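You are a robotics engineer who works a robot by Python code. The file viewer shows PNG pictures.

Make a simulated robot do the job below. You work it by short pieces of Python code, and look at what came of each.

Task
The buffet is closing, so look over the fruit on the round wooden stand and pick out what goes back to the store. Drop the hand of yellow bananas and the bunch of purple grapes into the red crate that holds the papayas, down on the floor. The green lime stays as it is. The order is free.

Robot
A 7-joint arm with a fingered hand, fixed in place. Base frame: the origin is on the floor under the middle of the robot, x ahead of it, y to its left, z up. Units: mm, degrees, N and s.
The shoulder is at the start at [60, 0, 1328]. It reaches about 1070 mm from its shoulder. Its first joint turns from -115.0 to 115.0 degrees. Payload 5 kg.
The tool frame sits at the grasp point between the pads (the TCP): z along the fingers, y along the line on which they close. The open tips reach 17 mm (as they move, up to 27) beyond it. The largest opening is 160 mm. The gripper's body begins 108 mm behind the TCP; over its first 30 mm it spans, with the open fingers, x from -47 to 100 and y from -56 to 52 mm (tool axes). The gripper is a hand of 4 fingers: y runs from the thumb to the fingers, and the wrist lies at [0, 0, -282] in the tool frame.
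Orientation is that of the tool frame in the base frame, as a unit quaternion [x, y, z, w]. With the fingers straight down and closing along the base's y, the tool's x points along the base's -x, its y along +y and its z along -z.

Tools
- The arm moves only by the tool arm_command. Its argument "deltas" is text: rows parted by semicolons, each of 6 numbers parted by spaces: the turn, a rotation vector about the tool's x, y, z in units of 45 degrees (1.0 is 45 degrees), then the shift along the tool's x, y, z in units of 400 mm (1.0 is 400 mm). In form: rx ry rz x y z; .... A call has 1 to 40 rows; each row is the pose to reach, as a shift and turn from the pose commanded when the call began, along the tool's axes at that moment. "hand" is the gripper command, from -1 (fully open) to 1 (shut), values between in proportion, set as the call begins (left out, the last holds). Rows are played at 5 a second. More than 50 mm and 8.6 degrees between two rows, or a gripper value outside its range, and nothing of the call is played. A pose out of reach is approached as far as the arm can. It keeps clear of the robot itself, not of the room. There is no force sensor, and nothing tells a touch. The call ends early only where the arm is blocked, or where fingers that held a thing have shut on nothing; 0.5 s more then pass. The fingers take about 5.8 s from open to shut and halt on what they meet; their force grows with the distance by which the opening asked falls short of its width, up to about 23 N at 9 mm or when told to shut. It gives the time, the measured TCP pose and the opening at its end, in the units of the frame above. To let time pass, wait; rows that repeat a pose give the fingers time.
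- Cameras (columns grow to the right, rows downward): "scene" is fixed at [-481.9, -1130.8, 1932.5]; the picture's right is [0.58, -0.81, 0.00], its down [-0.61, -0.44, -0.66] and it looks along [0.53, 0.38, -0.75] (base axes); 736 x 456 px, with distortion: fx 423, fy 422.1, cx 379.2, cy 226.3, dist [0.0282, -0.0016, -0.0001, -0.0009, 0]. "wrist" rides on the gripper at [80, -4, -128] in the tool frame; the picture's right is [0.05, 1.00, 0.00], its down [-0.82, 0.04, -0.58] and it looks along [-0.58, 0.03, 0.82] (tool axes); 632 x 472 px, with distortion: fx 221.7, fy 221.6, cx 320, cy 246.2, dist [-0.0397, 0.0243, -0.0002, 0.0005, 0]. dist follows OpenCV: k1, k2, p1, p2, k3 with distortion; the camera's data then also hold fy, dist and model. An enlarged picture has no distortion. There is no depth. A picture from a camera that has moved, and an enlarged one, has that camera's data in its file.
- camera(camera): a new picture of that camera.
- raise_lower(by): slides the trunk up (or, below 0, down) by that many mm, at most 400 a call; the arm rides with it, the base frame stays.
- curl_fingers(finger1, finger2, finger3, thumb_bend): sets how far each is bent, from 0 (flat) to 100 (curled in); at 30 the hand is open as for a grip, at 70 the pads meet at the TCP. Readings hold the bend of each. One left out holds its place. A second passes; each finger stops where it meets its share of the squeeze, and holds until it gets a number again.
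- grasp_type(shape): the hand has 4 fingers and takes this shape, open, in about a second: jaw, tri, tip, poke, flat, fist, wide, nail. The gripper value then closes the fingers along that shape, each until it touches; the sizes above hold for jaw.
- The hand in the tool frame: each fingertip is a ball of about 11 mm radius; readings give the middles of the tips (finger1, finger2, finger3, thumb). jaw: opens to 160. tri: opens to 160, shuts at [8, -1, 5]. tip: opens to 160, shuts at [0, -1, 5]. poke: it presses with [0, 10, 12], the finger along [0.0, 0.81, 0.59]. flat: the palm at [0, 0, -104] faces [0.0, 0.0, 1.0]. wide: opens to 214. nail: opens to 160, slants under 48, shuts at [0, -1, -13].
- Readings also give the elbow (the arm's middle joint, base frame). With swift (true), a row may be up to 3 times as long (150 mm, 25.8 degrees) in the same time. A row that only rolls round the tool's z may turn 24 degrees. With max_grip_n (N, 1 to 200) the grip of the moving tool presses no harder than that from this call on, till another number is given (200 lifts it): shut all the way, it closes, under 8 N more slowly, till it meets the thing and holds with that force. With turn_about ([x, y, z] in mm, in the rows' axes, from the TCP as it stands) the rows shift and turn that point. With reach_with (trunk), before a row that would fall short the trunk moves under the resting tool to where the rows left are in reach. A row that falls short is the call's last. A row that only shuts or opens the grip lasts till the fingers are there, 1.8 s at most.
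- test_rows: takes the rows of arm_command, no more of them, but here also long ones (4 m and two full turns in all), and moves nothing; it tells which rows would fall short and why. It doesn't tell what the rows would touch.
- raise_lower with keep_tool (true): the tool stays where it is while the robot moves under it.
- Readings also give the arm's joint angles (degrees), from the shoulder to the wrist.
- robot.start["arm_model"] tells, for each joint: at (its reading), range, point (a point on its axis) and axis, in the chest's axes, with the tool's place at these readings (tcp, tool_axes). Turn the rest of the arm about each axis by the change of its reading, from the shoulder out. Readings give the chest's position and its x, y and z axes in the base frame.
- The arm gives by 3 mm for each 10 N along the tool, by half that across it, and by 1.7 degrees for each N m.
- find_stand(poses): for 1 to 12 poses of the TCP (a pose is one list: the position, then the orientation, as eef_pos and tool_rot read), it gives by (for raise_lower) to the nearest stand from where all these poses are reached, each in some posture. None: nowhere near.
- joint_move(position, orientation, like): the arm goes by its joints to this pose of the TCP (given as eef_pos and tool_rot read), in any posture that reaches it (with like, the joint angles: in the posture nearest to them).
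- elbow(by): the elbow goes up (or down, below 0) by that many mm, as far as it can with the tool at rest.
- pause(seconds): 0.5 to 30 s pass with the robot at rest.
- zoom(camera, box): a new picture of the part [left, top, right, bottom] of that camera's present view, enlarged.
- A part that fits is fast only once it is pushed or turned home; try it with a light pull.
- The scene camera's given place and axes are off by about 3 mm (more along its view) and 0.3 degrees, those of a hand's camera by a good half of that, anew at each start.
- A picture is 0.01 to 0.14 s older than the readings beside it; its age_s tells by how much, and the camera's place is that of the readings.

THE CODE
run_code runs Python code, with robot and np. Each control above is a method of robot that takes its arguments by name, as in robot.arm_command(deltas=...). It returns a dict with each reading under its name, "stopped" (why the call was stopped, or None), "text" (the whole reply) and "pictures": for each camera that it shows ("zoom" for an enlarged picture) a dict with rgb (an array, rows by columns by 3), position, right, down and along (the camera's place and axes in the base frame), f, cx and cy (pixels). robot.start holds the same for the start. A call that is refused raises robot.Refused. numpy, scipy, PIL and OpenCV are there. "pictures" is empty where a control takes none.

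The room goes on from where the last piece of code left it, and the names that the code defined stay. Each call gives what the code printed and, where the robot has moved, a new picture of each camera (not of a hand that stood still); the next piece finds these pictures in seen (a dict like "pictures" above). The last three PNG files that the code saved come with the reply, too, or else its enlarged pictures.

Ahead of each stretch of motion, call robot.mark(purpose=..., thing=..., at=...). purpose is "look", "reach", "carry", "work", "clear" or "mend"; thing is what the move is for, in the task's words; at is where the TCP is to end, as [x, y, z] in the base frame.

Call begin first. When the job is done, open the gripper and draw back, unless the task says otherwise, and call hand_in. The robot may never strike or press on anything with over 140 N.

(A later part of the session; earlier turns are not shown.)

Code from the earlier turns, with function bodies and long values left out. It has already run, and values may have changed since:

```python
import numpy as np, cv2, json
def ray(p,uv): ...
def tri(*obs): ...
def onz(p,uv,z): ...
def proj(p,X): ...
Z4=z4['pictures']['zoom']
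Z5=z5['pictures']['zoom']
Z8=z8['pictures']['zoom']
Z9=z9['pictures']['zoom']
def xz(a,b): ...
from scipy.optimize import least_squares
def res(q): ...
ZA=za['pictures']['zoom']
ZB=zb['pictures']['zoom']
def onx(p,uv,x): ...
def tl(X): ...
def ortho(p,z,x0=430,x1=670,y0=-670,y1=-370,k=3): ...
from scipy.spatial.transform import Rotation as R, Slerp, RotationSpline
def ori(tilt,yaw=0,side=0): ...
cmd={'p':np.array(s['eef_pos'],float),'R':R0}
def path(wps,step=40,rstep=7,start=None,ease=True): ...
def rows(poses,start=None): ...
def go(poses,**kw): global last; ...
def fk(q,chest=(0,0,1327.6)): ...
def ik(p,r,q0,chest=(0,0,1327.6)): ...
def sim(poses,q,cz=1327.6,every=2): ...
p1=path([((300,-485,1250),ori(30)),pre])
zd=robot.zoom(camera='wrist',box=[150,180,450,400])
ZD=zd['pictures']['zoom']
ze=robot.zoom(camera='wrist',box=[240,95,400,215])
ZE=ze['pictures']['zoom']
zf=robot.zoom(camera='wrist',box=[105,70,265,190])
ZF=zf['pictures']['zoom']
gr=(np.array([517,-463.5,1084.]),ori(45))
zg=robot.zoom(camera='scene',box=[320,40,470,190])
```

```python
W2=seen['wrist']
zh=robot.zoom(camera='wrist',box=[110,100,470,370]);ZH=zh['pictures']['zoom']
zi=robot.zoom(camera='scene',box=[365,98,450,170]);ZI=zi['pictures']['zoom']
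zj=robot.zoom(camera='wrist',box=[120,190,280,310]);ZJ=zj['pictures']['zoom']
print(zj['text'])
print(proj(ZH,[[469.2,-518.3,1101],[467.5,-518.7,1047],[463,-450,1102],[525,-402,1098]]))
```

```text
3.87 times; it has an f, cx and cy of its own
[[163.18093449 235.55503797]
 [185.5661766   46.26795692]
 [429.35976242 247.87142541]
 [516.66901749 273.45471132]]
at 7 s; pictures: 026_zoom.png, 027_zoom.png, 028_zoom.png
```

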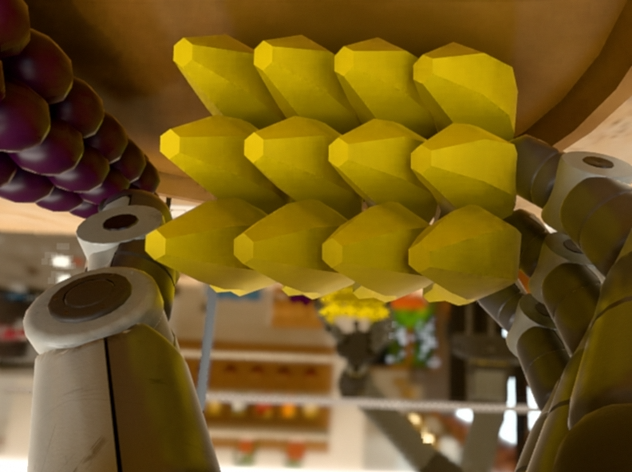

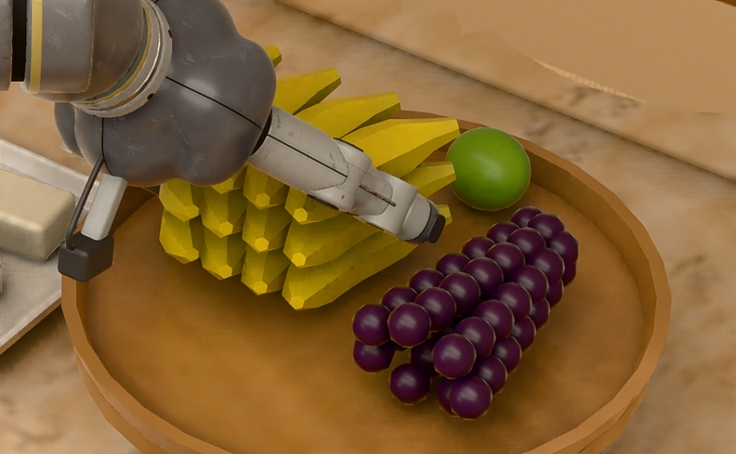

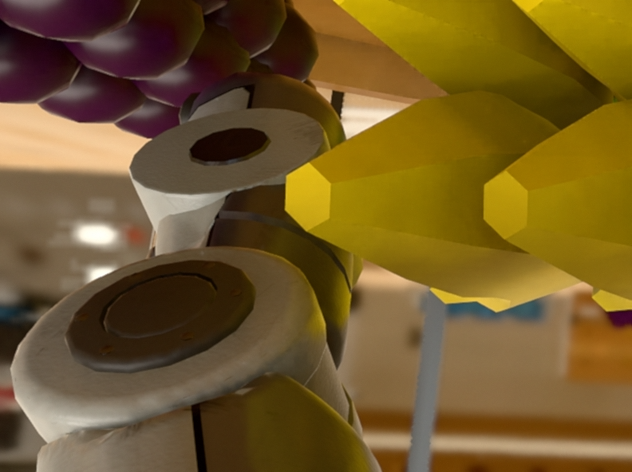

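```python
robot.mark(purpose='mend',thing='hand of yellow bananas',at=[518,-480,1084])
g0=cmd['p'].copy()
go([(g0+np.array([0,-d,0]),ori(45)) for d in (0.5,1.5,3,5.5,8,11,13.5,15)],hand=-0.85)
gr=(cmd['p'].copy(),ori(45))
go([gr],hand=1)
zh=robot.zoom(camera='wrist',box=[110,100,470,370]);ZH=zh['pictures']['zoom']
zi=robot.zoom(camera='scene',box=[365,98,450,170]);ZI=zi['pictures']['zoom']
```

```text
clock: 10.2
eef_pos: [517.2, -479.3, 1083.7]
tool_rot: [-0.001, 0.924, 0.001, 0.383]
finger_gap: 154.4
shape: jaw
bend: [33.0, 33.0, 33.0, 30.0]
fingertips: [[30.5, 83.1, 6.6], [0.5, 84.8, 5.6], [-29.0, 84.3, 5.5], [0.8, -94.2, 4.0]]
joint angles: [25.7, 55.2, -48.0, 103.2, 79.7, 81.3, 118.6]
elbow: [344.2, -172.8, 1527.8]
joints allow a turn about the tool's z of: [50.0, -300.0]
trunk travel left (down, up): [-937.0, 53.0]
chest position: [-0.4, -0.4, 1327.6]
chest axes: [[1.0, 0.0, -0.0001], [0.0, 1.0, 0.0001], [0.0001, -0.0001, 1.0]]
clock: 12.5
eef_pos: [516.9, -479.0, 1083.7]
tool_rot: [-0.001, 0.924, -0.002, 0.383]
finger_gap: 129.7
shape: jaw
bend: [40.0, 36.0, 37.0, 38.0]
fingertips: [[30.5, 69.8, 6.9], [-0.2, 78.1, 6.6], [-30.0, 76.9, 6.7], [0.5, -75.0, 5.3]]
joint angles: [25.6, 55.0, -48.1, 103.5, 80.0, 81.1, 118.3]
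elbow: [346.2, -169.1, 1527.0]
joints allow a turn about the tool's z of: [50.0, -300.0]
trunk travel left (down, up): [-937.0, 53.0]
chest position: [-0.6, -0.1, 1327.6]
chest axes: [[1.0, 0.0, 0.0], [0.0, 1.0, -0.0001], [0.0, 0.0001, 1.0]]
at 12 s; pictures: scene, wrist, 031_zoom.png, 032_zoom.png
```

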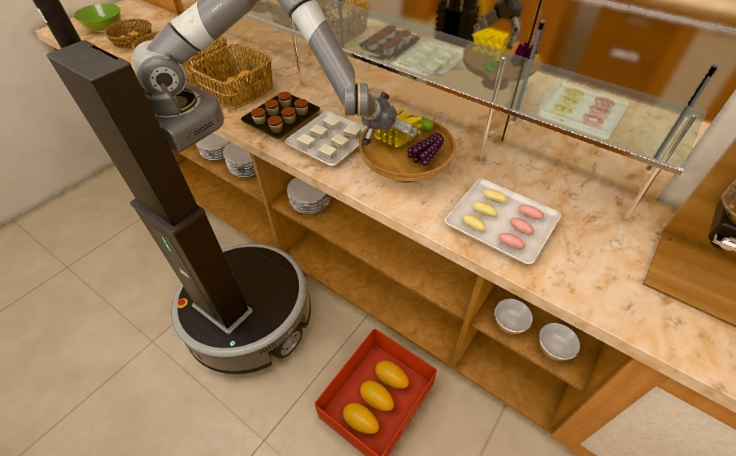

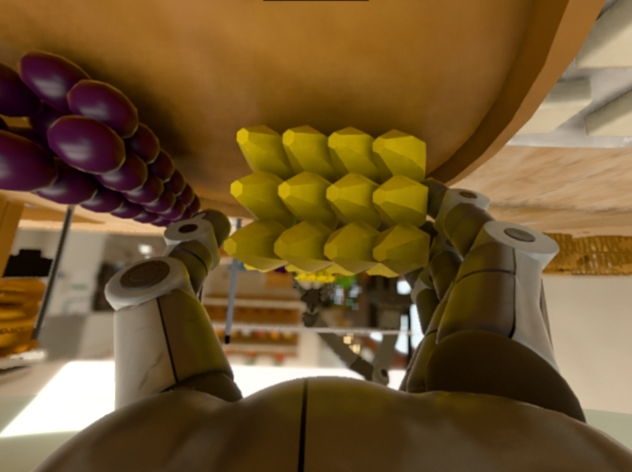

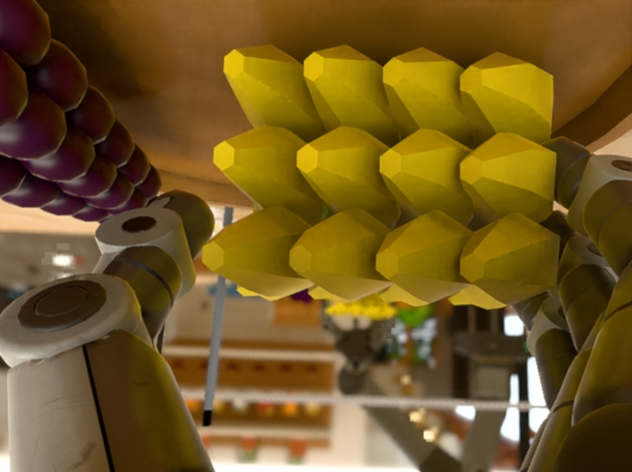

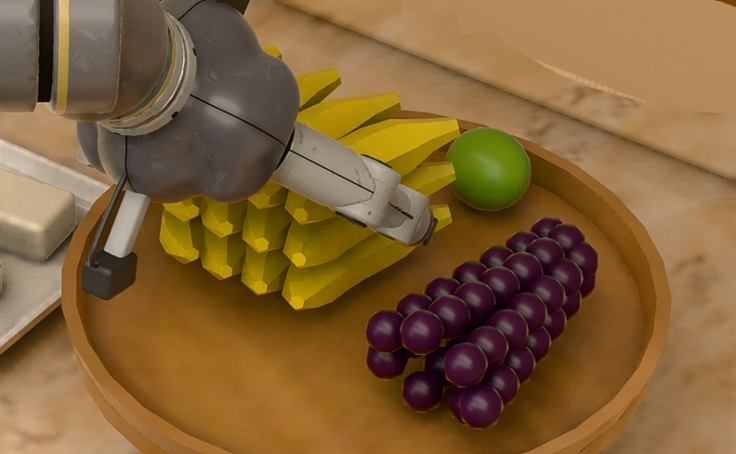

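```python
W3=seen['wrist']
def tw(r,v): return np.array(r['eef_pos'])+R.from_quat(r['tool_rot']).apply(v)
print(proj(ZH,tw(last,last['fingertips'])))
robot.mark(purpose='carry',thing='hand of yellow bananas',at=[55,-645,140])
go([(gr[0]+np.array(d),ori(45)) for d in [(0,0,4),(-1,0,11),(-4,0,20),(-10,0,28),(-17,0,33)]])
zh=robot.zoom(camera='wrist',box=[110,100,470,370]);ZH2=zh['pictures']['zoom']
zg=robot.zoom(camera='scene',box=[320,40,470,190]);ZG=zg['pictures']['zoom']
```

```text
[[557.84933338 161.12610881]
 [552.78837391 233.3253391 ]
 [528.69601485 288.06378055]
 [176.2491721  216.91715651]]
clock: 14.0
eef_pos: [499.3, -479.2, 1120.5]
tool_rot: [0.0, 0.923, -0.001, 0.385]
finger_gap: 102.5
shape: jaw
bend: [45.0, 45.0, 46.0, 45.0]
fingertips: [[29.7, 60.4, 6.4], [0.4, 61.2, 7.5], [-29.3, 58.5, 8.4], [-0.2, -52.1, 5.6]]
joint angles: [25.5, 50.6, -50.1, 105.5, 75.5, 82.2, 119.3]
elbow: [328.7, -162.2, 1552.7]
joints allow a turn about the tool's z of: [50.0, -300.0]
trunk travel left (down, up): [-937.0, 53.0]
chest position: [-0.4, -0.2, 1327.7]
chest axes: [[1.0, 0.0002, -0.0001], [-0.0002, 1.0, 0.0], [0.0001, 0.0, 1.0]]
at 14 s; pictures: scene, wrist, 035_zoom.png, 036_zoom.png
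```

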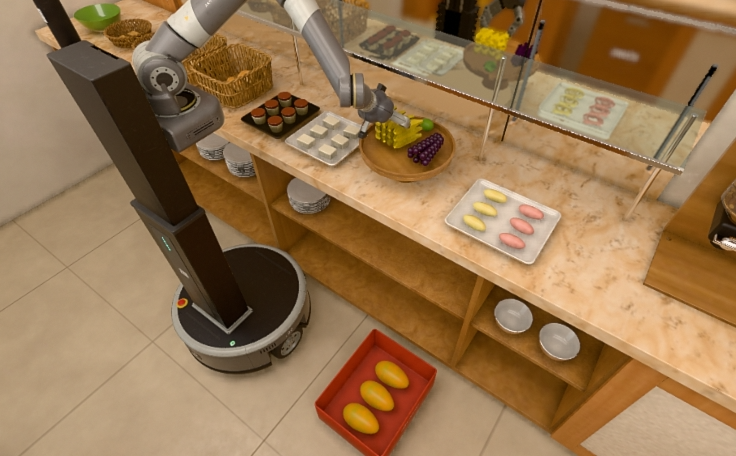

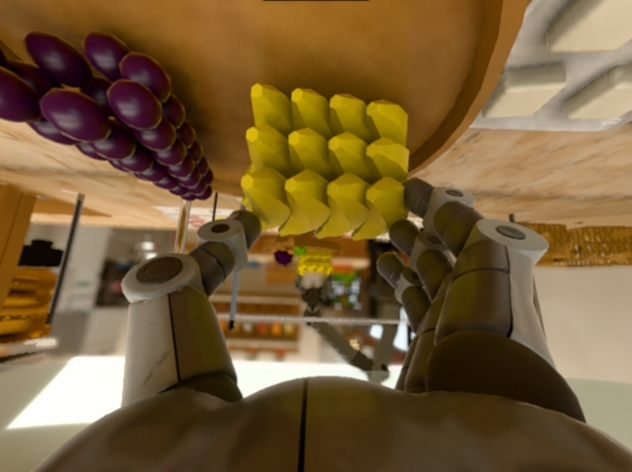

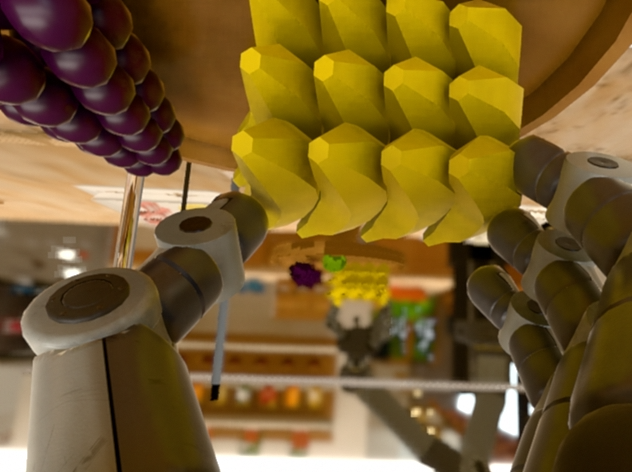

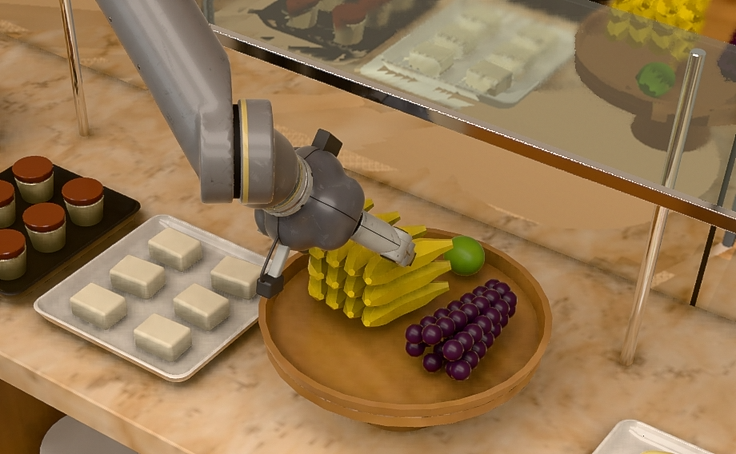

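```python
W4=seen['wrist']
c=robot.camera(camera='wrist');print(c['text'],[k for k in c])
zh=robot.zoom(camera='wrist',box=[190,60,470,290]);ZH3=zh['pictures']['zoom']
zi=robot.zoom(camera='scene',box=[365,98,450,170]);ZI2=zi['pictures']['zoom']
zm=robot.zoom(camera='scene',box=[450,0,550,80])
```

```text
taken ['stopped', 'text', 'taken', 'pictures']
at 14 s; pictures: 039_zoom.png, 040_zoom.png, 041_zoom.png
```

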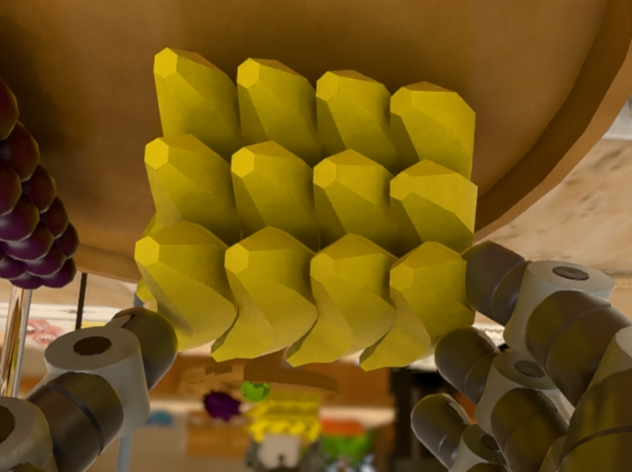

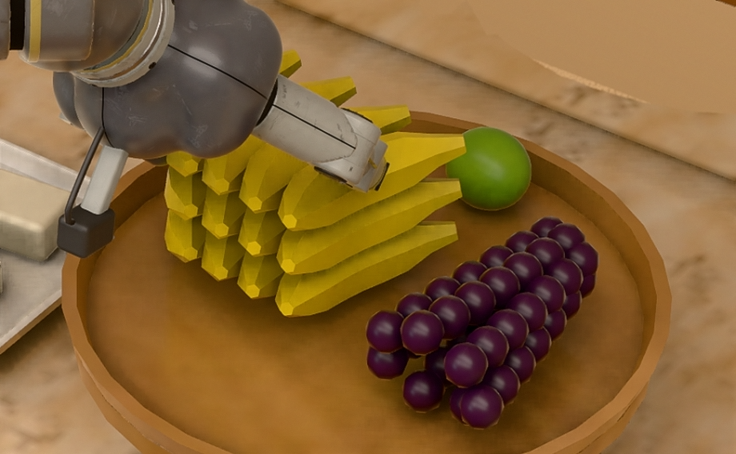

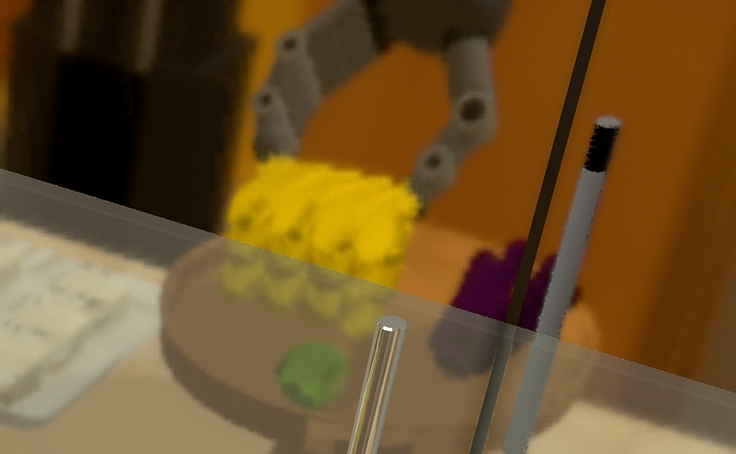

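```python
print(robot.test_rows(deltas='0 0 0 0 0 0')['text']);print(tw(last,last['fingertips']).round(1))
# before (three near wrist views + scene)
old={'t1':[(ZA,(301,215)),(ZE,(108,267)),(ZH,(212,257))],'m1':[(ZA,(299,260)),(ZE,(116,168)),(ZH,(224,156))],'b1':[(ZA,(297,303)),(ZE,(124,73)),(ZH,(234,63))],
'm2':[(ZA,(261,245)),(ZE,(205,171)),(ZH,(307,159))],'b2':[(ZA,(260,288)),(ZE,(211,76)),(ZH,(313,66))],'m3':[(ZA,(221,229)),(ZE,(294,178)),(ZH,(389,164))],'b3':[(ZA,(223,272)),(ZE,(297,83)),(ZH,(393,73))],'m4':[(ZA,(183,213)),(ZE,(381,186)),(ZH,(467,173))],'b4':[(ZA,(184,257)),(ZE,(383,91)),(ZH,(468,83))]}
new={'t1':[(ZI2,(289,221)),(ZH3,(147,251))],'m1':[(ZI2,(288,266)),(ZH3,(157,153))],'b1':[(ZI2,(286,309)),(ZH3,(165,62))],'m2':[(ZI2,(253,248)),(ZH3,(243,162))],'b2':[(ZI2,(252,292)),(ZH3,(248,72))],'m3':[(ZI2,(217,231)),(ZH3,(324,172))],'b3':[(ZI2,(219,274)),(ZH3,(327,86))],'m4':[(ZI2,(184,213)),(ZH3,(400,186))],'b4':[(ZI2,(185,256)),(ZH3,(400,101))]}
A=[];B=[]
for k in old:
    a=tri(*old[k]);b=tri(*new[k]);print(k,a,b);A.append(a[0]);B.append(b[0])
A=np.array(A);B=np.array(B)
tips=np.array([tri((ZA,a),(ZE,b),(ZB,c))[0] for a,b,c in [((457,128),(106,428),(271,388)),((398,102),(208,433),(353,392)),((339,77),(309,437),(437,394)),((279,55),(409,440),(521,396))]]);print(tips)
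def rr(q):
    Rm=R.from_rotvec(q[:3],degrees=True);c=np.array([521,-477,1072.])
    T=lambda X:Rm.apply(X-c)+c+q[3:]
    return np.r_[(T(A)-B).ravel(),((proj(ZI2,T(tips))-proj(ZA,tips))-(np.array([(465,145),(409,115),(353,86),(299,60)])-np.array([(457,128),(398,102),(339,77),(279,55)]))).ravel()*.5]
f=least_squares(rr,np.zeros(6));print(f.x.round(1),np.abs(f.fun).max())
print('grapes big ring')
for o in [[(ZA,(409,325)),(ZB,(153,158)),(ZF,(320,217))],[(ZA,(373,325)),(ZB,(211,142)),(ZF,(427,187))],[(ZA,(454,356)),(ZB,(86,143)),(ZF,(193,185))],[(ZA,(470,397)),(ZB,(64,105)),(ZF,(139,105))],[(ZA,(410,383)),(ZB,(172,93)),(ZF,(366,89))],[(ZA,(373,352)),(ZB,(217,110)),(ZF,(443,126))],[(ZB,(112,102)),(ZF,(267,106)),(ZA,(457,396))]]: print(tri(*o))
print('thin end',tri((ZA,(527,222)),(ZB,(181,306)),(ZF,(519,416))),tri((ZA,(546,229)),(ZB,(149,307)),(ZF,(481,419))))
print('lime',tri((ZA,(488,169)),(ZB,(289,330))),42.5/ZA['f']*np.linalg.norm(np.array([629,-537,1043])-ZA['position']))
```

```text
every row is in reach
fingertips at the last pose, as now bent (base frame): [[484.0, -419.0, 1091.0], [506.0, -418.0, 1112.0], [527.0, -421.0, 1133.0], [504.0, -532.0, 1113.0]]
[[ 483.  -418.8 1094.8]
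 [ 504.4 -418.  1114.8]
 [ 525.9 -420.7 1135.3]
 [ 503.4 -531.3 1116.8]]
t1 (array([ 467.6, -518.5, 1102.1]), [2.3, 1.5, 1.0]) (array([ 458. , -517.9, 1102.6]), [1.1, 1.1])
m1 (array([ 468. , -518.5, 1074.1]), [2.7, 1.4, 1.4]) (array([ 458.8, -518.1, 1074.2]), [1.4, 1.4])
b1 (array([ 468.5, -518.6, 1045.7]), [2.7, 1.3, 1.5]) (array([ 458.7, -518.2, 1046.3]), [1.5, 1.5])
m2 (array([ 466.1, -495.7, 1074.7]), [2.6, 1.7, 1.2]) (array([ 459.4, -495.5, 1075.1]), [1.3, 1.3])
b2 (array([ 467.1, -495.8, 1046.2]), [2.8, 1.6, 1.6]) (array([ 460. , -495.6, 1046.4]), [1.6, 1.6])
m3 (array([ 462.1, -473.3, 1077.4]), [2.5, 2.5, 1.1]) (array([ 456.9, -474.1, 1078.3]), [1.4, 1.4])
b3 (array([ 465.3, -473.1, 1048.1]), [3.1, 1.8, 1.7]) (array([ 461.4, -473.3, 1047.6]), [1.9, 1.9])
m4 (array([ 458.8, -452.4, 1080.3]), [2.7, 3.3, 2.8]) (array([ 453. , -455.4, 1083.8]), [1.3, 1.3])
b4 (array([ 460.3, -452. , 1052.6]), [4.1, 2.9, 2.9]) (array([ 458.4, -453.3, 1053. ]), [2.4, 2.4])
[[ 580.5 -542.3 1102.2]
 [ 582.2 -503.9 1102. ]
 [ 583.3 -464.8 1101.4]
 [ 581.7 -426.1 1101.6]]
[ 0.8 -0.7 -5.7 -5.7 -6.2  1.5] 2.7489866727200365
grapes big ring
(array([ 456.8, -594.4, 1073.6]), [2.3, 1.0, 1.4])
(array([ 459.9, -571.5, 1061.1]), [2.5, 1.2, 1.4])
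(array([ 454. , -623.3, 1069.1]), [2.3, 1.0, 1.3])
(array([ 450.9, -636.3, 1051.1]), [2.3, 1.3, 1.1])
(array([ 465.1, -592.9, 1029.3]), [2.2, 1.1, 1.1])
(array([ 462.6, -570.9, 1040.9]), [2.2, 0.9, 1.4])
(array([ 468.1, -619.9, 1032.7]), [1.5, 1.6, 3.1])
thin end (array([ 582.2, -589.5, 1060.1]), [2.8, 1.9, 0.8]) (array([ 578.8, -603.4, 1063.6]), [2.8, 1.9, 1.5])
lime (array([ 631.6, -536.3, 1041.3]), [1.2, 1.2]) 24.530066068630415
at 14 s; pictures: scene, wrist
```

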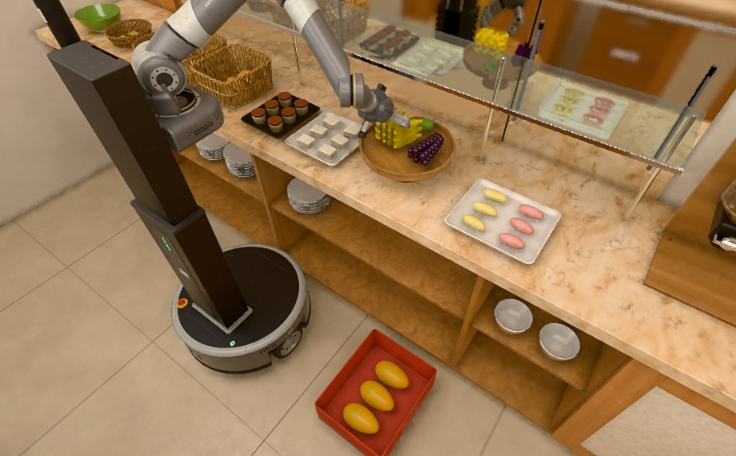

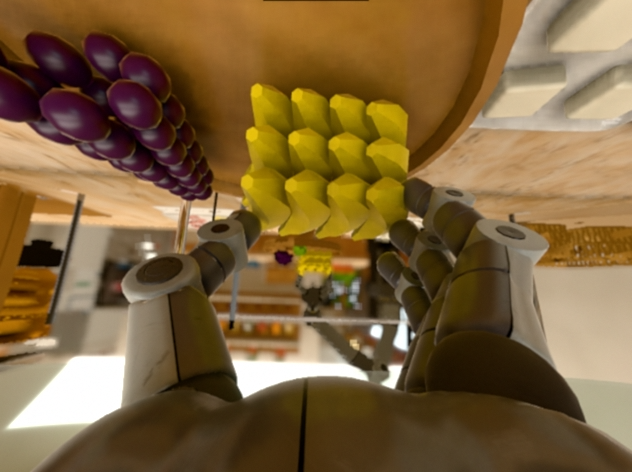

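```python
T1=tw({'eef_pos':[518.3,-465.4,1085.2],'tool_rot':[0,.925,-.004,.38]},[[30.9,56.4,5.8],[0,62.9,7.6],[-29.7,61.9,6.9],[.1,-91.7,4]])
T2=tw({'eef_pos':[516.9,-479,1083.7],'tool_rot':[-.001,.924,-.002,.383]},[[30.5,69.8,6.9],[-.2,78.1,6.6],[-30,76.9,6.7],[.5,-75,5.3]])
T3w=tw(last,last['fingertips']);c0=np.array([521,-477,1072.]);Rm=R.from_rotvec(f.x[:3],degrees=True);tm=f.x[3:].copy()
T3=Rm.inv().apply(T3w-c0-tm)+c0
print(T1.round(),T2.round(),T3.round(),sep='\n')
def sd(P,c,ax,yaw):
    q=R.from_euler('z',-yaw,degrees=True).apply(P-c);k0=np.linalg.norm(q/ax,axis=1);k1=np.linalg.norm(q/ax**2,axis=1);return k0*(k0-1)/k1
ALL=np.vstack([T1,T2,T3])
for name,touch in [('f1+th',[0,3,4,7,8,11]),('f1 f2 th',[0,1,3,4,5,7,8,11]),('all but last f3',[0,1,2,3,4,5,6,7,8,9,11])]:
    def g(q,full=False):
        d=sd(ALL,np.array([q[0],q[1],1017+q[4]]),q[2:5],q[5])-10.5
        if full:return d
        return np.r_[d[touch],np.minimum(d,0),(q[0]-522)*.15,(q[2]-72)*.08,q[5]*.1]
    o=least_squares(g,[521,-478,70,66,50,0]);print(name,o.x.round(1),g(o.x,True).round(1))
```

```text
[[ 501. -409. 1059.]
 [ 524. -403. 1079.]
 [ 544. -403. 1101.]
 [ 521. -557. 1083.]]
[[ 500. -409. 1057.]
 [ 522. -401. 1079.]
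 [ 543. -402. 1100.]
 [ 520. -554. 1080.]]
[[ 483. -416. 1093.]
 [ 504. -413. 1113.]
 [ 526. -413. 1133.]
 [ 514. -525. 1116.]]
f1+th [ 517.5 -482.8   89.9   62.1   50.2  -14.2] [-0.3  8.6 19.3  2.6 -0.1  9.8 19.7 -1.1  0.9 13.5 29.2 -0.3]
f1 f2 th [ 532.4 -478.8   89.4   66.8   51.8    4.7] [-1.6  0.5  7.3  2.9 -1.2  2.2  8.  -0.8  3.3 10.5 22.5 -1.4]
all but last f3 [ 552.5 -480.5   91.4   69.    57.1  -16.8] [-1.2 -2.6  1.7  3.9 -0.7 -0.7  2.6  0.8  2.2  5.6 15.2 -3.9]
at 14 s; pictures: none, as the robot has not moved
```

```python
robot.mark(purpose='mend',thing='hand of yellow bananas',at=[521,-484,1064])
gr=(np.array([521,-483.5,1064.]),ori(45,-5))
go([(cmd['p'],cmd['R'])]+path([gr],step=11),hand=-0.9)
go([gr],hand=1)
zh=robot.zoom(camera='wrist',box=[90,90,560,400]);ZH4=zh['pictures']['zoom']
zi=robot.zoom(camera='scene',box=[365,98,450,170]);ZI3=zi['pictures']['zoom']
zm=robot.zoom(camera='scene',box=[450,0,550,80])
```

```text
clock: 17.3
eef_pos: [523.1, -483.8, 1064.2]
tool_rot: [0.04, 0.924, -0.015, 0.38]
finger_gap: 151.9
shape: jaw
bend: [32.0, 32.0, 32.0, 32.0]
fingertips: [[31.0, 87.0, 7.7], [-0.2, 85.9, 5.9], [-29.6, 86.1, 7.1], [0.4, -88.0, 3.4]]
joint angles: [24.3, 56.8, -47.6, 104.4, 86.1, 77.3, 121.1]
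elbow: [357.3, -166.4, 1516.9]
joints allow a turn about the tool's z of: [50.0, -290.0]
trunk travel left (down, up): [-937.0, 53.0]
chest position: [-0.3, -0.2, 1327.6]
chest axes: [[1.0, 0.0001, -0.0003], [-0.0001, 1.0, 0.0], [0.0003, 0.0, 1.0]]
clock: 19.2
eef_pos: [520.7, -484.4, 1065.3]
tool_rot: [0.04, 0.924, -0.015, 0.38]
finger_gap: 132.9
shape: jaw
bend: [38.0, 35.0, 38.0, 37.0]
fingertips: [[30.5, 75.1, 5.6], [0.3, 79.4, 7.1], [-30.3, 75.4, 6.9], [-0.5, -75.4, 5.9]]
joint angles: [24.3, 56.7, -47.7, 104.5, 86.0, 77.4, 121.1]
elbow: [354.9, -163.5, 1517.2]
joints allow a turn about the tool's z of: [50.0, -290.0]
trunk travel left (down, up): [-937.0, 53.0]
chest position: [-0.6, -0.2, 1327.6]
chest axes: [[1.0, 0.0, 0.0], [0.0, 1.0, 0.0], [0.0, 0.0, 1.0]]
at 19 s; pictures: scene, wrist, 046_zoom.png, 047_zoom.png, 048_zoom.png
```

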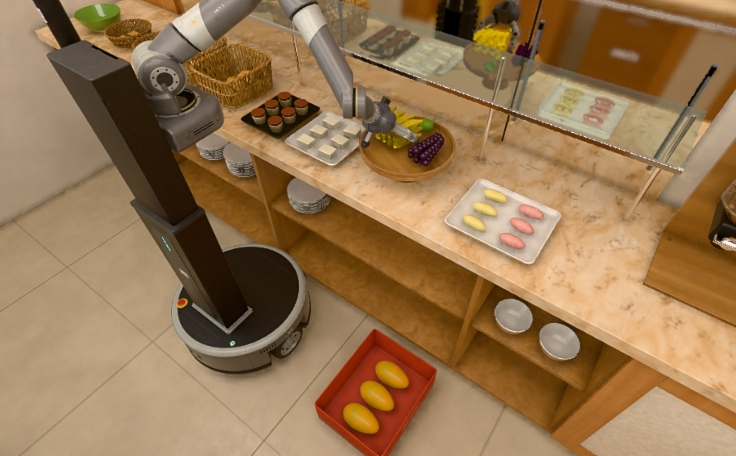

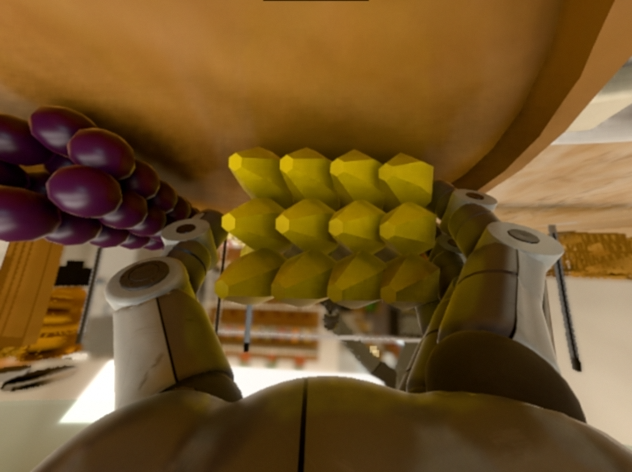

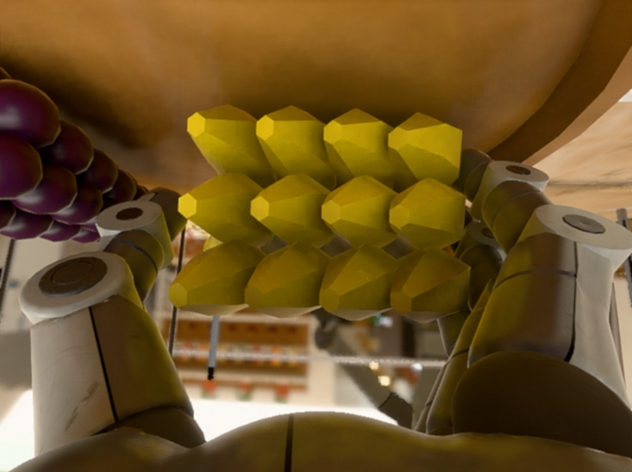

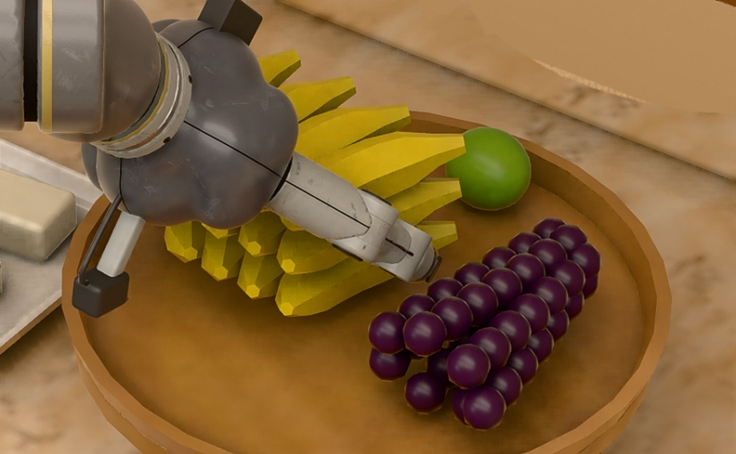

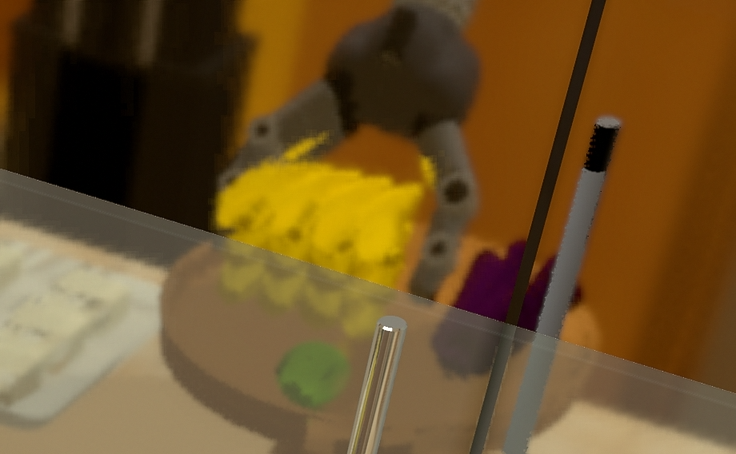

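```python
T4=tw(last,last['fingertips'])
robot.mark(purpose='carry',thing='hand of yellow bananas',at=[55,-645,130])
go([(gr[0]+np.array([0,0,d]),gr[1]) for d in (2,6,12,19,26,32,36)])
zh=robot.zoom(camera='wrist',box=[90,90,560,400]);ZH5=zh['pictures']['zoom']
zg=robot.zoom(camera='scene',box=[320,40,470,190]);ZG=zg['pictures']['zoom']
```

```text
clock: 21.1
eef_pos: [521.8, -483.3, 1098.8]
tool_rot: [0.039, 0.923, -0.017, 0.382]
finger_gap: 132.4
shape: jaw
bend: [38.0, 35.0, 38.0, 37.0]
fingertips: [[30.5, 75.1, 5.6], [0.3, 79.4, 7.1], [-29.7, 74.8, 6.5], [-0.5, -75.4, 5.9]]
joint angles: [22.5, 53.3, -50.2, 105.4, 83.0, 77.9, 123.5]
elbow: [349.9, -154.8, 1541.2]
joints allow a turn about the tool's z of: [50.0, -300.0]
trunk travel left (down, up): [-937.0, 53.0]
chest position: [1.0, -1.2, 1327.0]
chest axes: [[1.0, 0.0, -0.0006], [0.0, 1.0, 0.0007], [0.0006, -0.0007, 1.0]]
at 21 s; pictures: scene, wrist, 051_zoom.png, 052_zoom.png
```

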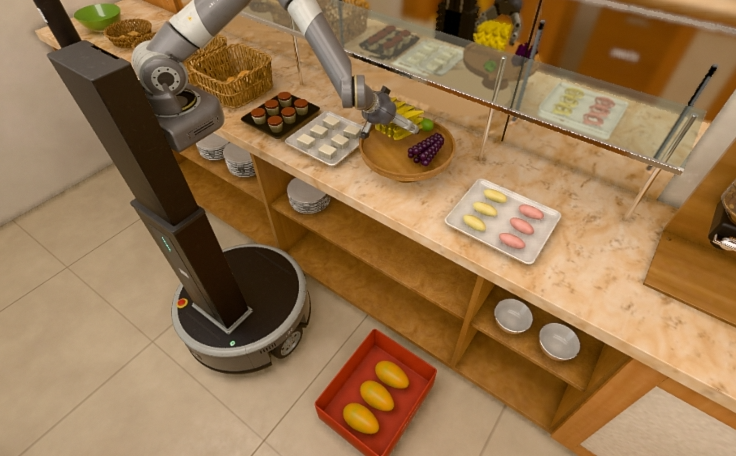

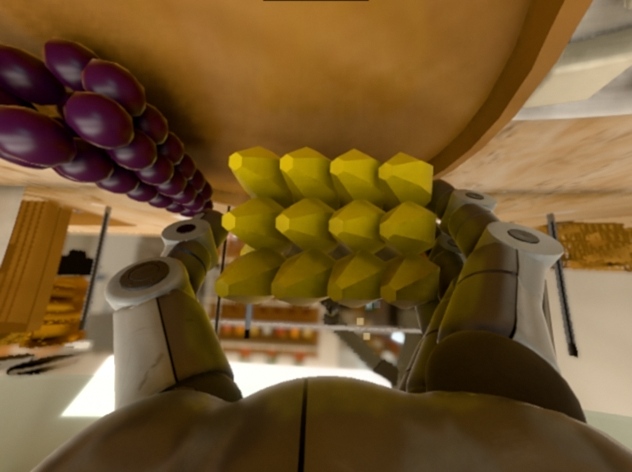

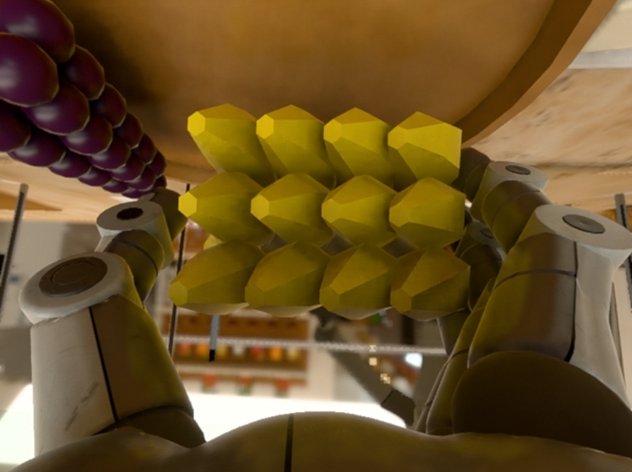

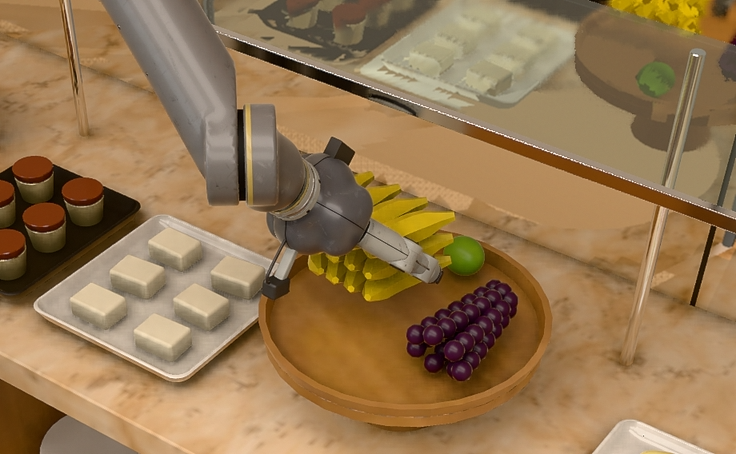

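```python
over=(np.array([108,-812,1100.]),ori(45,-90))
p3=path([((390,-487,1125),ori(45,-12)),((240,-600,1130),ori(45,-50)),over],step=35,rstep=5.5)
q=sim(p3,last['joint angles'])
print(robot.test_rows(deltas=rows(p3))['text'],len(p3))
st=(over[0]-[0,0,780],over[1])
p4=path([((108,-815,130),ori(18,-90))],start=st)
q=sim(p4,q,1327.6-780)
print(robot.find_stand(poses=[list(map(float,np.r_[p,r.as_quat()])) for p,r in (st,p4[-1])])['text'])
```

```text
[ 508. -484. 1103.] [ 23.  52. -51. 107.  83.  78. 123.] elb [ 344. -153. 1544.] wr [ 309. -464. 1302.] 0.0
[ 444. -485. 1117.] [ 25.  48. -53. 114.  80.  80. 118.] elb [ 322. -159. 1568.] wr [ 247. -454. 1316.] 0.0
[ 383. -488. 1125.] [ 28.  45. -55. 120.  79.  81. 115.] elb [ 301. -165. 1584.] wr [ 190. -442. 1324.] 0.0
[ 335. -506. 1128.] [ 28.  45. -59. 124.  85.  79. 117.] elb [ 297. -165. 1588.] wr [ 154. -424. 1327.] 0.0
[ 293. -542. 1129.] [ 29.  47. -61. 125.  90.  76. 123.] elb [ 300. -174. 1580.] wr [ 130. -427. 1328.] 0.0
[ 254. -584. 1130.] [ 31.  50. -63. 122.  95.  72. 131.] elb [ 305. -187. 1565.] wr [ 116. -441. 1329.] 0.0
[ 216. -628. 1129.] [ 33.  53. -65. 119. 101.  67. 141.] elb [ 311. -202. 1546.] wr [ 107. -461. 1328.] 0.0
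[ 178. -680. 1123.] [ 36.  58. -65. 113. 105.  61. 154.] elb [ 313. -225. 1518.] wr [ 103. -496. 1322.] 0.0
[ 143. -741. 1113.] [ 40.  64. -65. 103. 106.  52. 170.] elb [ 308. -255. 1484.] wr [ 104. -546. 1312.] 0.0
[ 114. -800. 1102.] [ 69.  49. -23.  91. 106.  12. 172.] elb [ 158. -301. 1554.] wr [ 107. -600. 1301.] 0.0
[ 108. -812. 1100.] [ 76.  49. -14.  88. 107.   5. 172.] elb [ 130. -310. 1552.] wr [ 108. -613. 1299.] 0.0
every row is in reach
fingertips at the last pose, as now bent (base frame): [[183.0, -796.0, 1075.0], [188.0, -818.0, 1096.0], [183.0, -839.0, 1117.0], [32.0, -816.0, 1097.0]] 20
[ 108. -812.  307.] [ 85.  50.  -1.  86. 108.  -3. 167.] elb [  87. -319.  768.] wr [ 108. -619.  512.] 0.0
[ 108. -813.  243.] [100.  60.  22.  77. 124. -22. 146.] elb [  15. -350.  710.] wr [ 108. -655.  476.] 0.0
[ 108. -814.  170.] [102.  73.  32.  61. 136. -40. 134.] elb [   1. -376.  626.] wr [ 108. -701.  428.] 0.0
[ 108. -815.  130.] [100.  82.  36.  48. 142. -50. 129.] elb [  13. -385.  570.] wr [ 108. -728.  398.] 0.0
by: -800.0
at 21 s; pictures: scene, wrist
```

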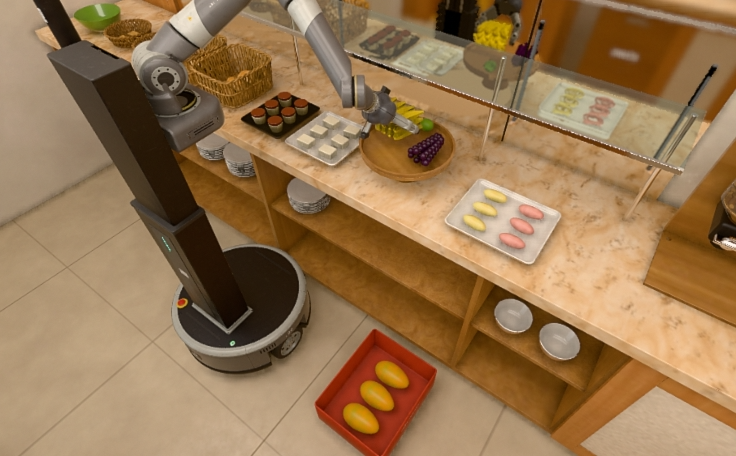

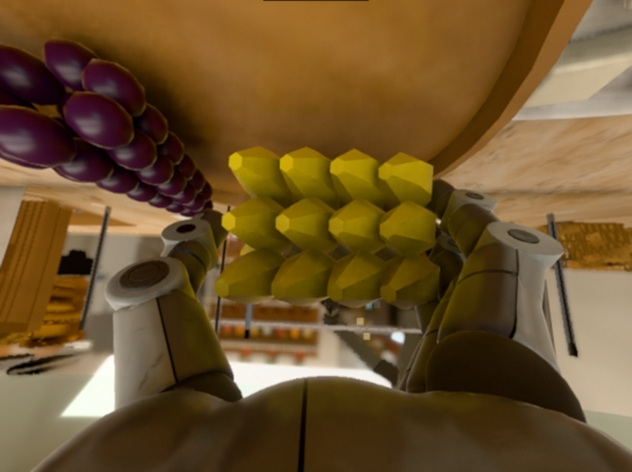

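```python
q0=last['joint angles']
p4t=path([((108,-815,130+800),ori(18,-90))],start=over)
print('A',robot.test_rows(deltas=rows(p3+p4t))['text'])
overB=(np.array([108,-680,1110.]),ori(40,-5))
p3b=path([((390,-487,1125),ori(45,-5)),((240,-560,1125),ori(43,-5)),overB],step=35,rstep=5.5)
p4b=path([((108,-670,250+800),ori(0,90)),((108,-668,130+800),ori(0,90))],start=overB)
print('B',robot.test_rows(deltas=rows((p3b+p4b)[1::2]))['text'])
sim(p3b+p4b,q0,every=3);
```

```text
A every row is in reach
fingertips at the last pose, as now bent (base frame): [[183.0, -789.0, 916.0], [188.0, -818.0, 924.0], [183.0, -846.0, 933.0], [32.0, -817.0, 926.0]]
B every row is in reach
fingertips at the last pose, as now bent (base frame): [[33.0, -699.0, 925.0], [28.0, -669.0, 924.0], [33.0, -639.0, 924.0], [184.0, -669.0, 926.0]]
[ 509. -484. 1103.] [ 23.  53. -51. 107.  82.  79. 122.] elb [ 344. -155. 1543.] wr [ 311. -466. 1302.] 0.0
[ 417. -486. 1123.] [ 30.  47. -52. 113.  74.  84. 113.] elb [ 305. -175. 1573.] wr [ 219. -468. 1322.] 0.0
[ 322. -508. 1125.] [ 41.  47. -52. 113.  64.  90. 106.] elb [ 266. -217. 1576.] wr [ 127. -491. 1327.] 0.0
[ 234. -564. 1125.] [ 54.  51. -51. 103.  56.  97. 102.] elb [ 221. -273. 1554.] wr [  43. -547. 1331.] 0.0
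[ 157. -627. 1118.] [ 66.  57. -50.  88.  50. 103. 102.] elb [ 170. -323. 1514.] wr [ -28. -611. 1330.] 0.0
[ 108. -680. 1110.] [ 75.  64. -49.  72.  47. 108. 105.] elb [ 126. -355. 1471.] wr [ -72. -664. 1326.] 0.0
[ 108. -679. 1109.] [ 75.  65. -48.  67.  40. 108.  97.] elb [ 123. -357. 1468.] wr [ -56. -684. 1338.] 0.0
[ 108. -677. 1104.] [ 75.  65. -46.  62.  32. 107.  85.] elb [ 129. -357. 1466.] wr [ -23. -704. 1352.] 0.0
[ 108. -675. 1094.] [ 72.  65. -46.  61.  26. 102.  74.] elb [ 145. -353. 1468.] wr [  17. -710. 1359.] 0.0
[ 108. -673. 1079.] [ 68.  64. -46.  64.  23.  93.  63.] elb [ 171. -342. 1475.] wr [  59. -702. 1355.] 0.0
[ 108. -671. 1058.] [ 62.  62. -45.  71.  23.  79.  52.] elb [ 199. -327. 1485.] wr [  97. -680. 1340.] 0.0
[ 108. -669.  982.] [ 62.  67. -42.  73.  29.  67.  50.] elb [ 209. -337. 1453.] wr [ 108. -669. 1264.] 0.0
[ 108. -668.  930.] [ 63.  72. -40.  71.  32.  63.  51.] elb [ 207. -348. 1421.] wr [ 108. -668. 1212.] 0.0
at 21 s; pictures: scene, wrist
```

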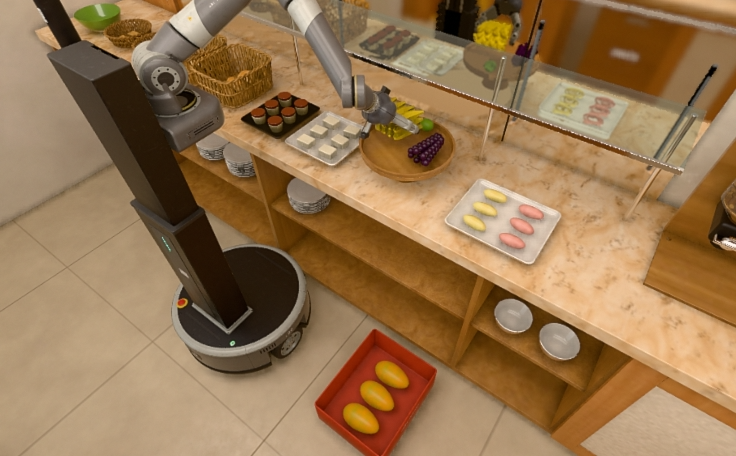

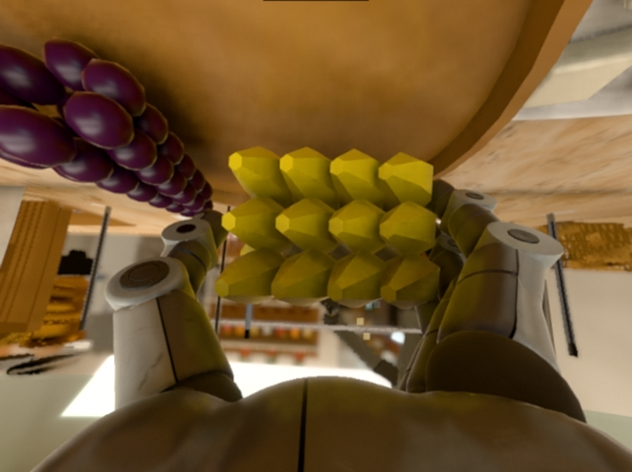

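```python
robot.mark(purpose='carry',thing='hand of yellow bananas',at=[108,-815,130])
go(p3)
zi=robot.zoom(camera='scene',box=[375,108,460,180]);ZI4=zi['pictures']['zoom']
```

```text
clock: 26.8
eef_pos: [108.3, -812.1, 1102.3]
tool_rot: [0.654, 0.653, -0.27, 0.271]
finger_gap: 132.4
shape: jaw
bend: [38.0, 35.0, 38.0, 37.0]
fingertips: [[30.5, 75.1, 5.6], [0.3, 79.4, 7.1], [-29.7, 74.8, 6.5], [-0.5, -75.4, 5.9]]
joint angles: [76.1, 48.6, -13.5, 88.4, 105.1, 4.6, 173.2]
elbow: [127.1, -306.7, 1554.8]
joints allow a turn about the tool's z of: [60.0, -360.0]
trunk travel left (down, up): [-937.0, 53.0]
chest position: [0.3, -0.7, 1327.3]
chest axes: [[1.0, -0.0001, -0.0003], [0.0001, 1.0, 0.0007], [0.0003, -0.0007, 1.0]]
at 27 s; pictures: scene, wrist, 061_zoom.png
```

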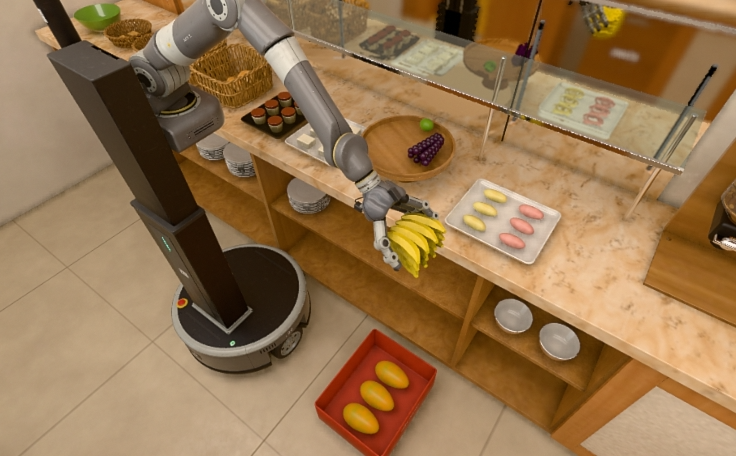

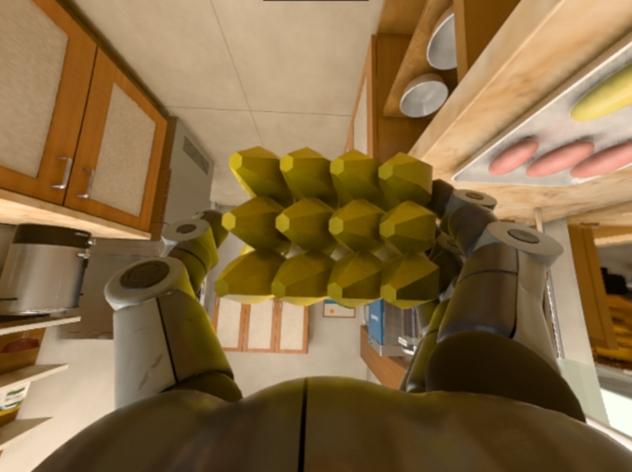

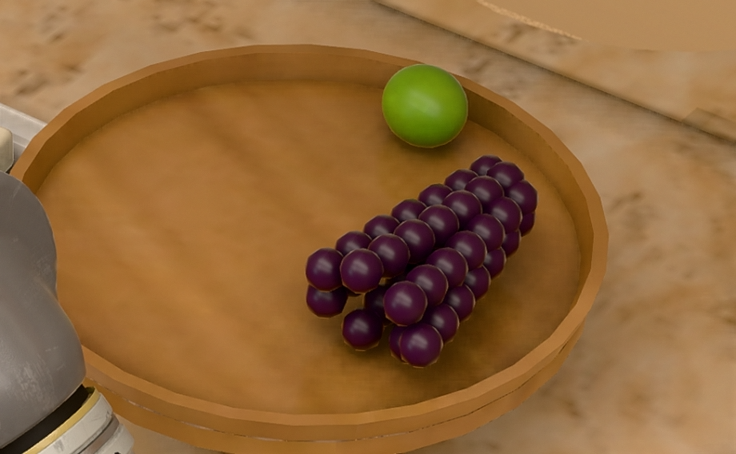

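```python
def trunk(by):
    global last
    z0=last['chest position'][2]
    last=robot.raise_lower(by=by)
    cmd['p']=cmd['p']+[0,0,last['chest position'][2]-z0]
    print(last['stopped'],last['clock'],last['eef_pos'],last['finger_gap'],cmd['p'])
trunk(-400)
if not last['stopped'] and last['finger_gap']>125: trunk(-400)
print(last['text'])
z=robot.zoom(camera='scene',box=[295,320,465,456]);ZK=z['pictures']['zoom']
```

```text
None 32.1 [108.2, -812.1, 702.9] 132.1 [ 108.  -812.   699.5]
None 37.5 [108.0, -811.3, 302.0] 132.1 [ 108.  -812.   299.4]
clock: 37.5
eef_pos: [108.0, -811.3, 302.0]
tool_rot: [0.653, 0.654, -0.269, 0.271]
finger_gap: 132.1
shape: jaw
bend: [38.0, 35.0, 38.0, 37.0]
fingertips: [[29.7, 73.9, 6.9], [0.3, 79.4, 7.1], [-29.7, 73.1, 6.2], [0.0, -76.4, 5.0]]
joint angles: [76.0, 48.6, -13.6, 88.4, 104.8, 4.7, 173.6]
elbow: [123.9, -307.6, 755.5]
trunk travel left (down, up): [-137.0, 853.0]
chest position: [-0.3, -1.0, 526.7]
chest axes: [[1.0, 0.0, -0.0001], [0.0, 1.0, 0.0009], [0.0001, -0.0009, 1.0]]
at 38 s; pictures: scene, wrist, 065_zoom.png
```

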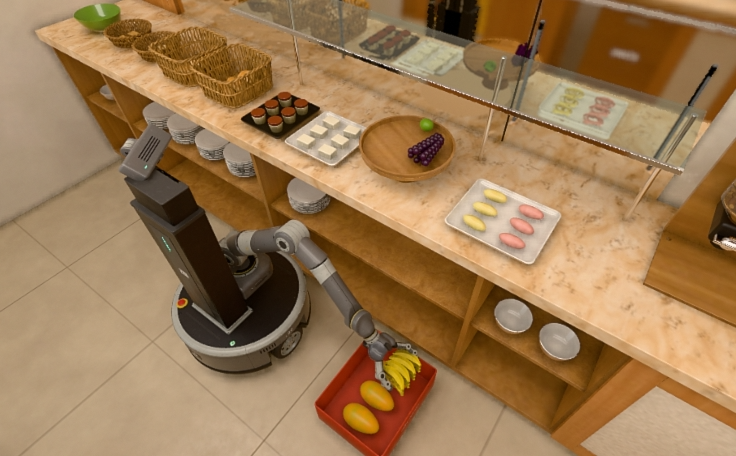

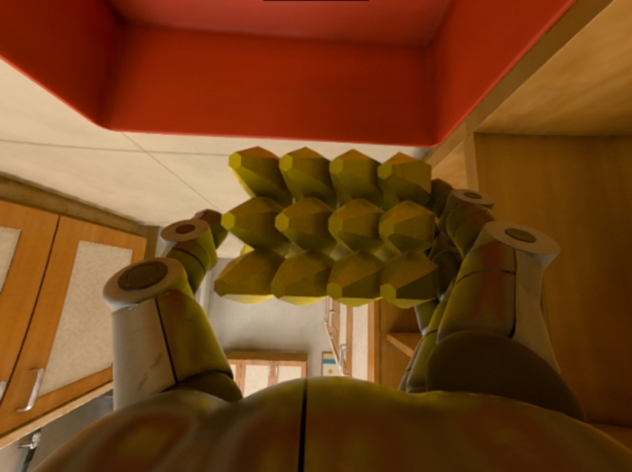

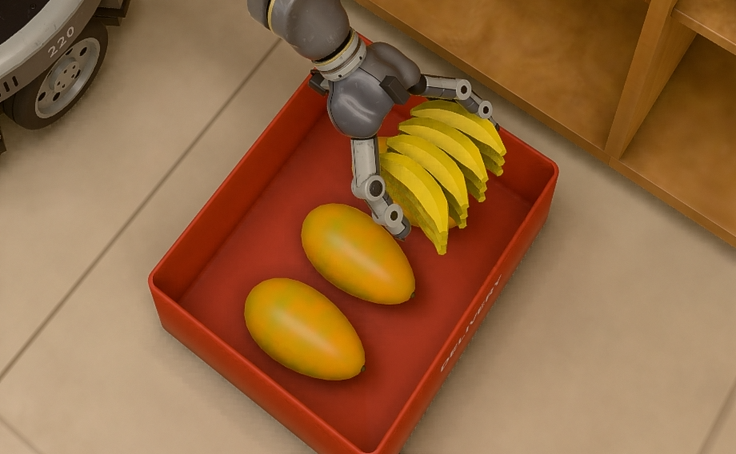

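```python
W5=seen['wrist']
print(onz(W5,(200,134),150),onz(W5,(400,145),150),onz(W5,(200,30),4),onz(W5,(400,45),4),onz(W5,(426,46),4),onz(W5,(123,25),4))
print(tri((W5,(436,145)),(Z4,(558,166)),(Z5,(211,431))),tri((W5,(103,128)),(Z5,(159,41))))
p4=path([((108,-816,175),ori(20,-90))],step=25,rstep=4.5)
sim(p4,last['joint angles'],526.7)
print(robot.test_rows(deltas=rows(p4+[((108,-816,125),ori(18,-90))]))['text'])
```

```text
[ -49.3 -922.6  150. ] [ 214.5 -923.9  150. ] [ -60.7 -910.1    4. ] [ 213.9 -910.7    4. ] [ 250.3 -910.     4. ] [-161.7 -914.7    4. ]
(array([ 256.2, -906.2,  158.4]), [2.4, 2.8, 4.4]) (array([-152.4, -904.7,  162.3]), [0.0, 0.0])
[ 108. -812.  292.] [ 85.  49.  -1.  87. 106.  -3. 169.] elb [  89. -316.  751.] wr [ 108. -618.  496.] 0.0
[ 108. -813.  257.] [ 99.  56.  21.  80. 122. -21. 149.] elb [  18. -338.  715.] wr [ 108. -646.  484.] 0.0
[ 108. -815.  217.] [103.  64.  31.  70. 133. -35. 138.] elb [  -3. -358.  664.] wr [ 108. -680.  465.] 0.0
[ 108. -816.  182.] [103.  72.  35.  58. 141. -47. 132.] elb [  -1. -374.  615.] wr [ 108. -713.  444.] 0.0
[ 108. -816.  175.] [102.  74.  36.  56. 142. -50. 131.] elb [   1. -376.  604.] wr [ 108. -720.  440.] 0.0
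every row is in reach
fingertips at the last pose, as now bent (base frame): [[183.0, -790.0, 111.0], [189.0, -819.0, 121.0], [183.0, -847.0, 130.0], [33.0, -818.0, 124.0]]
at 38 s; pictures: scene, wrist
```

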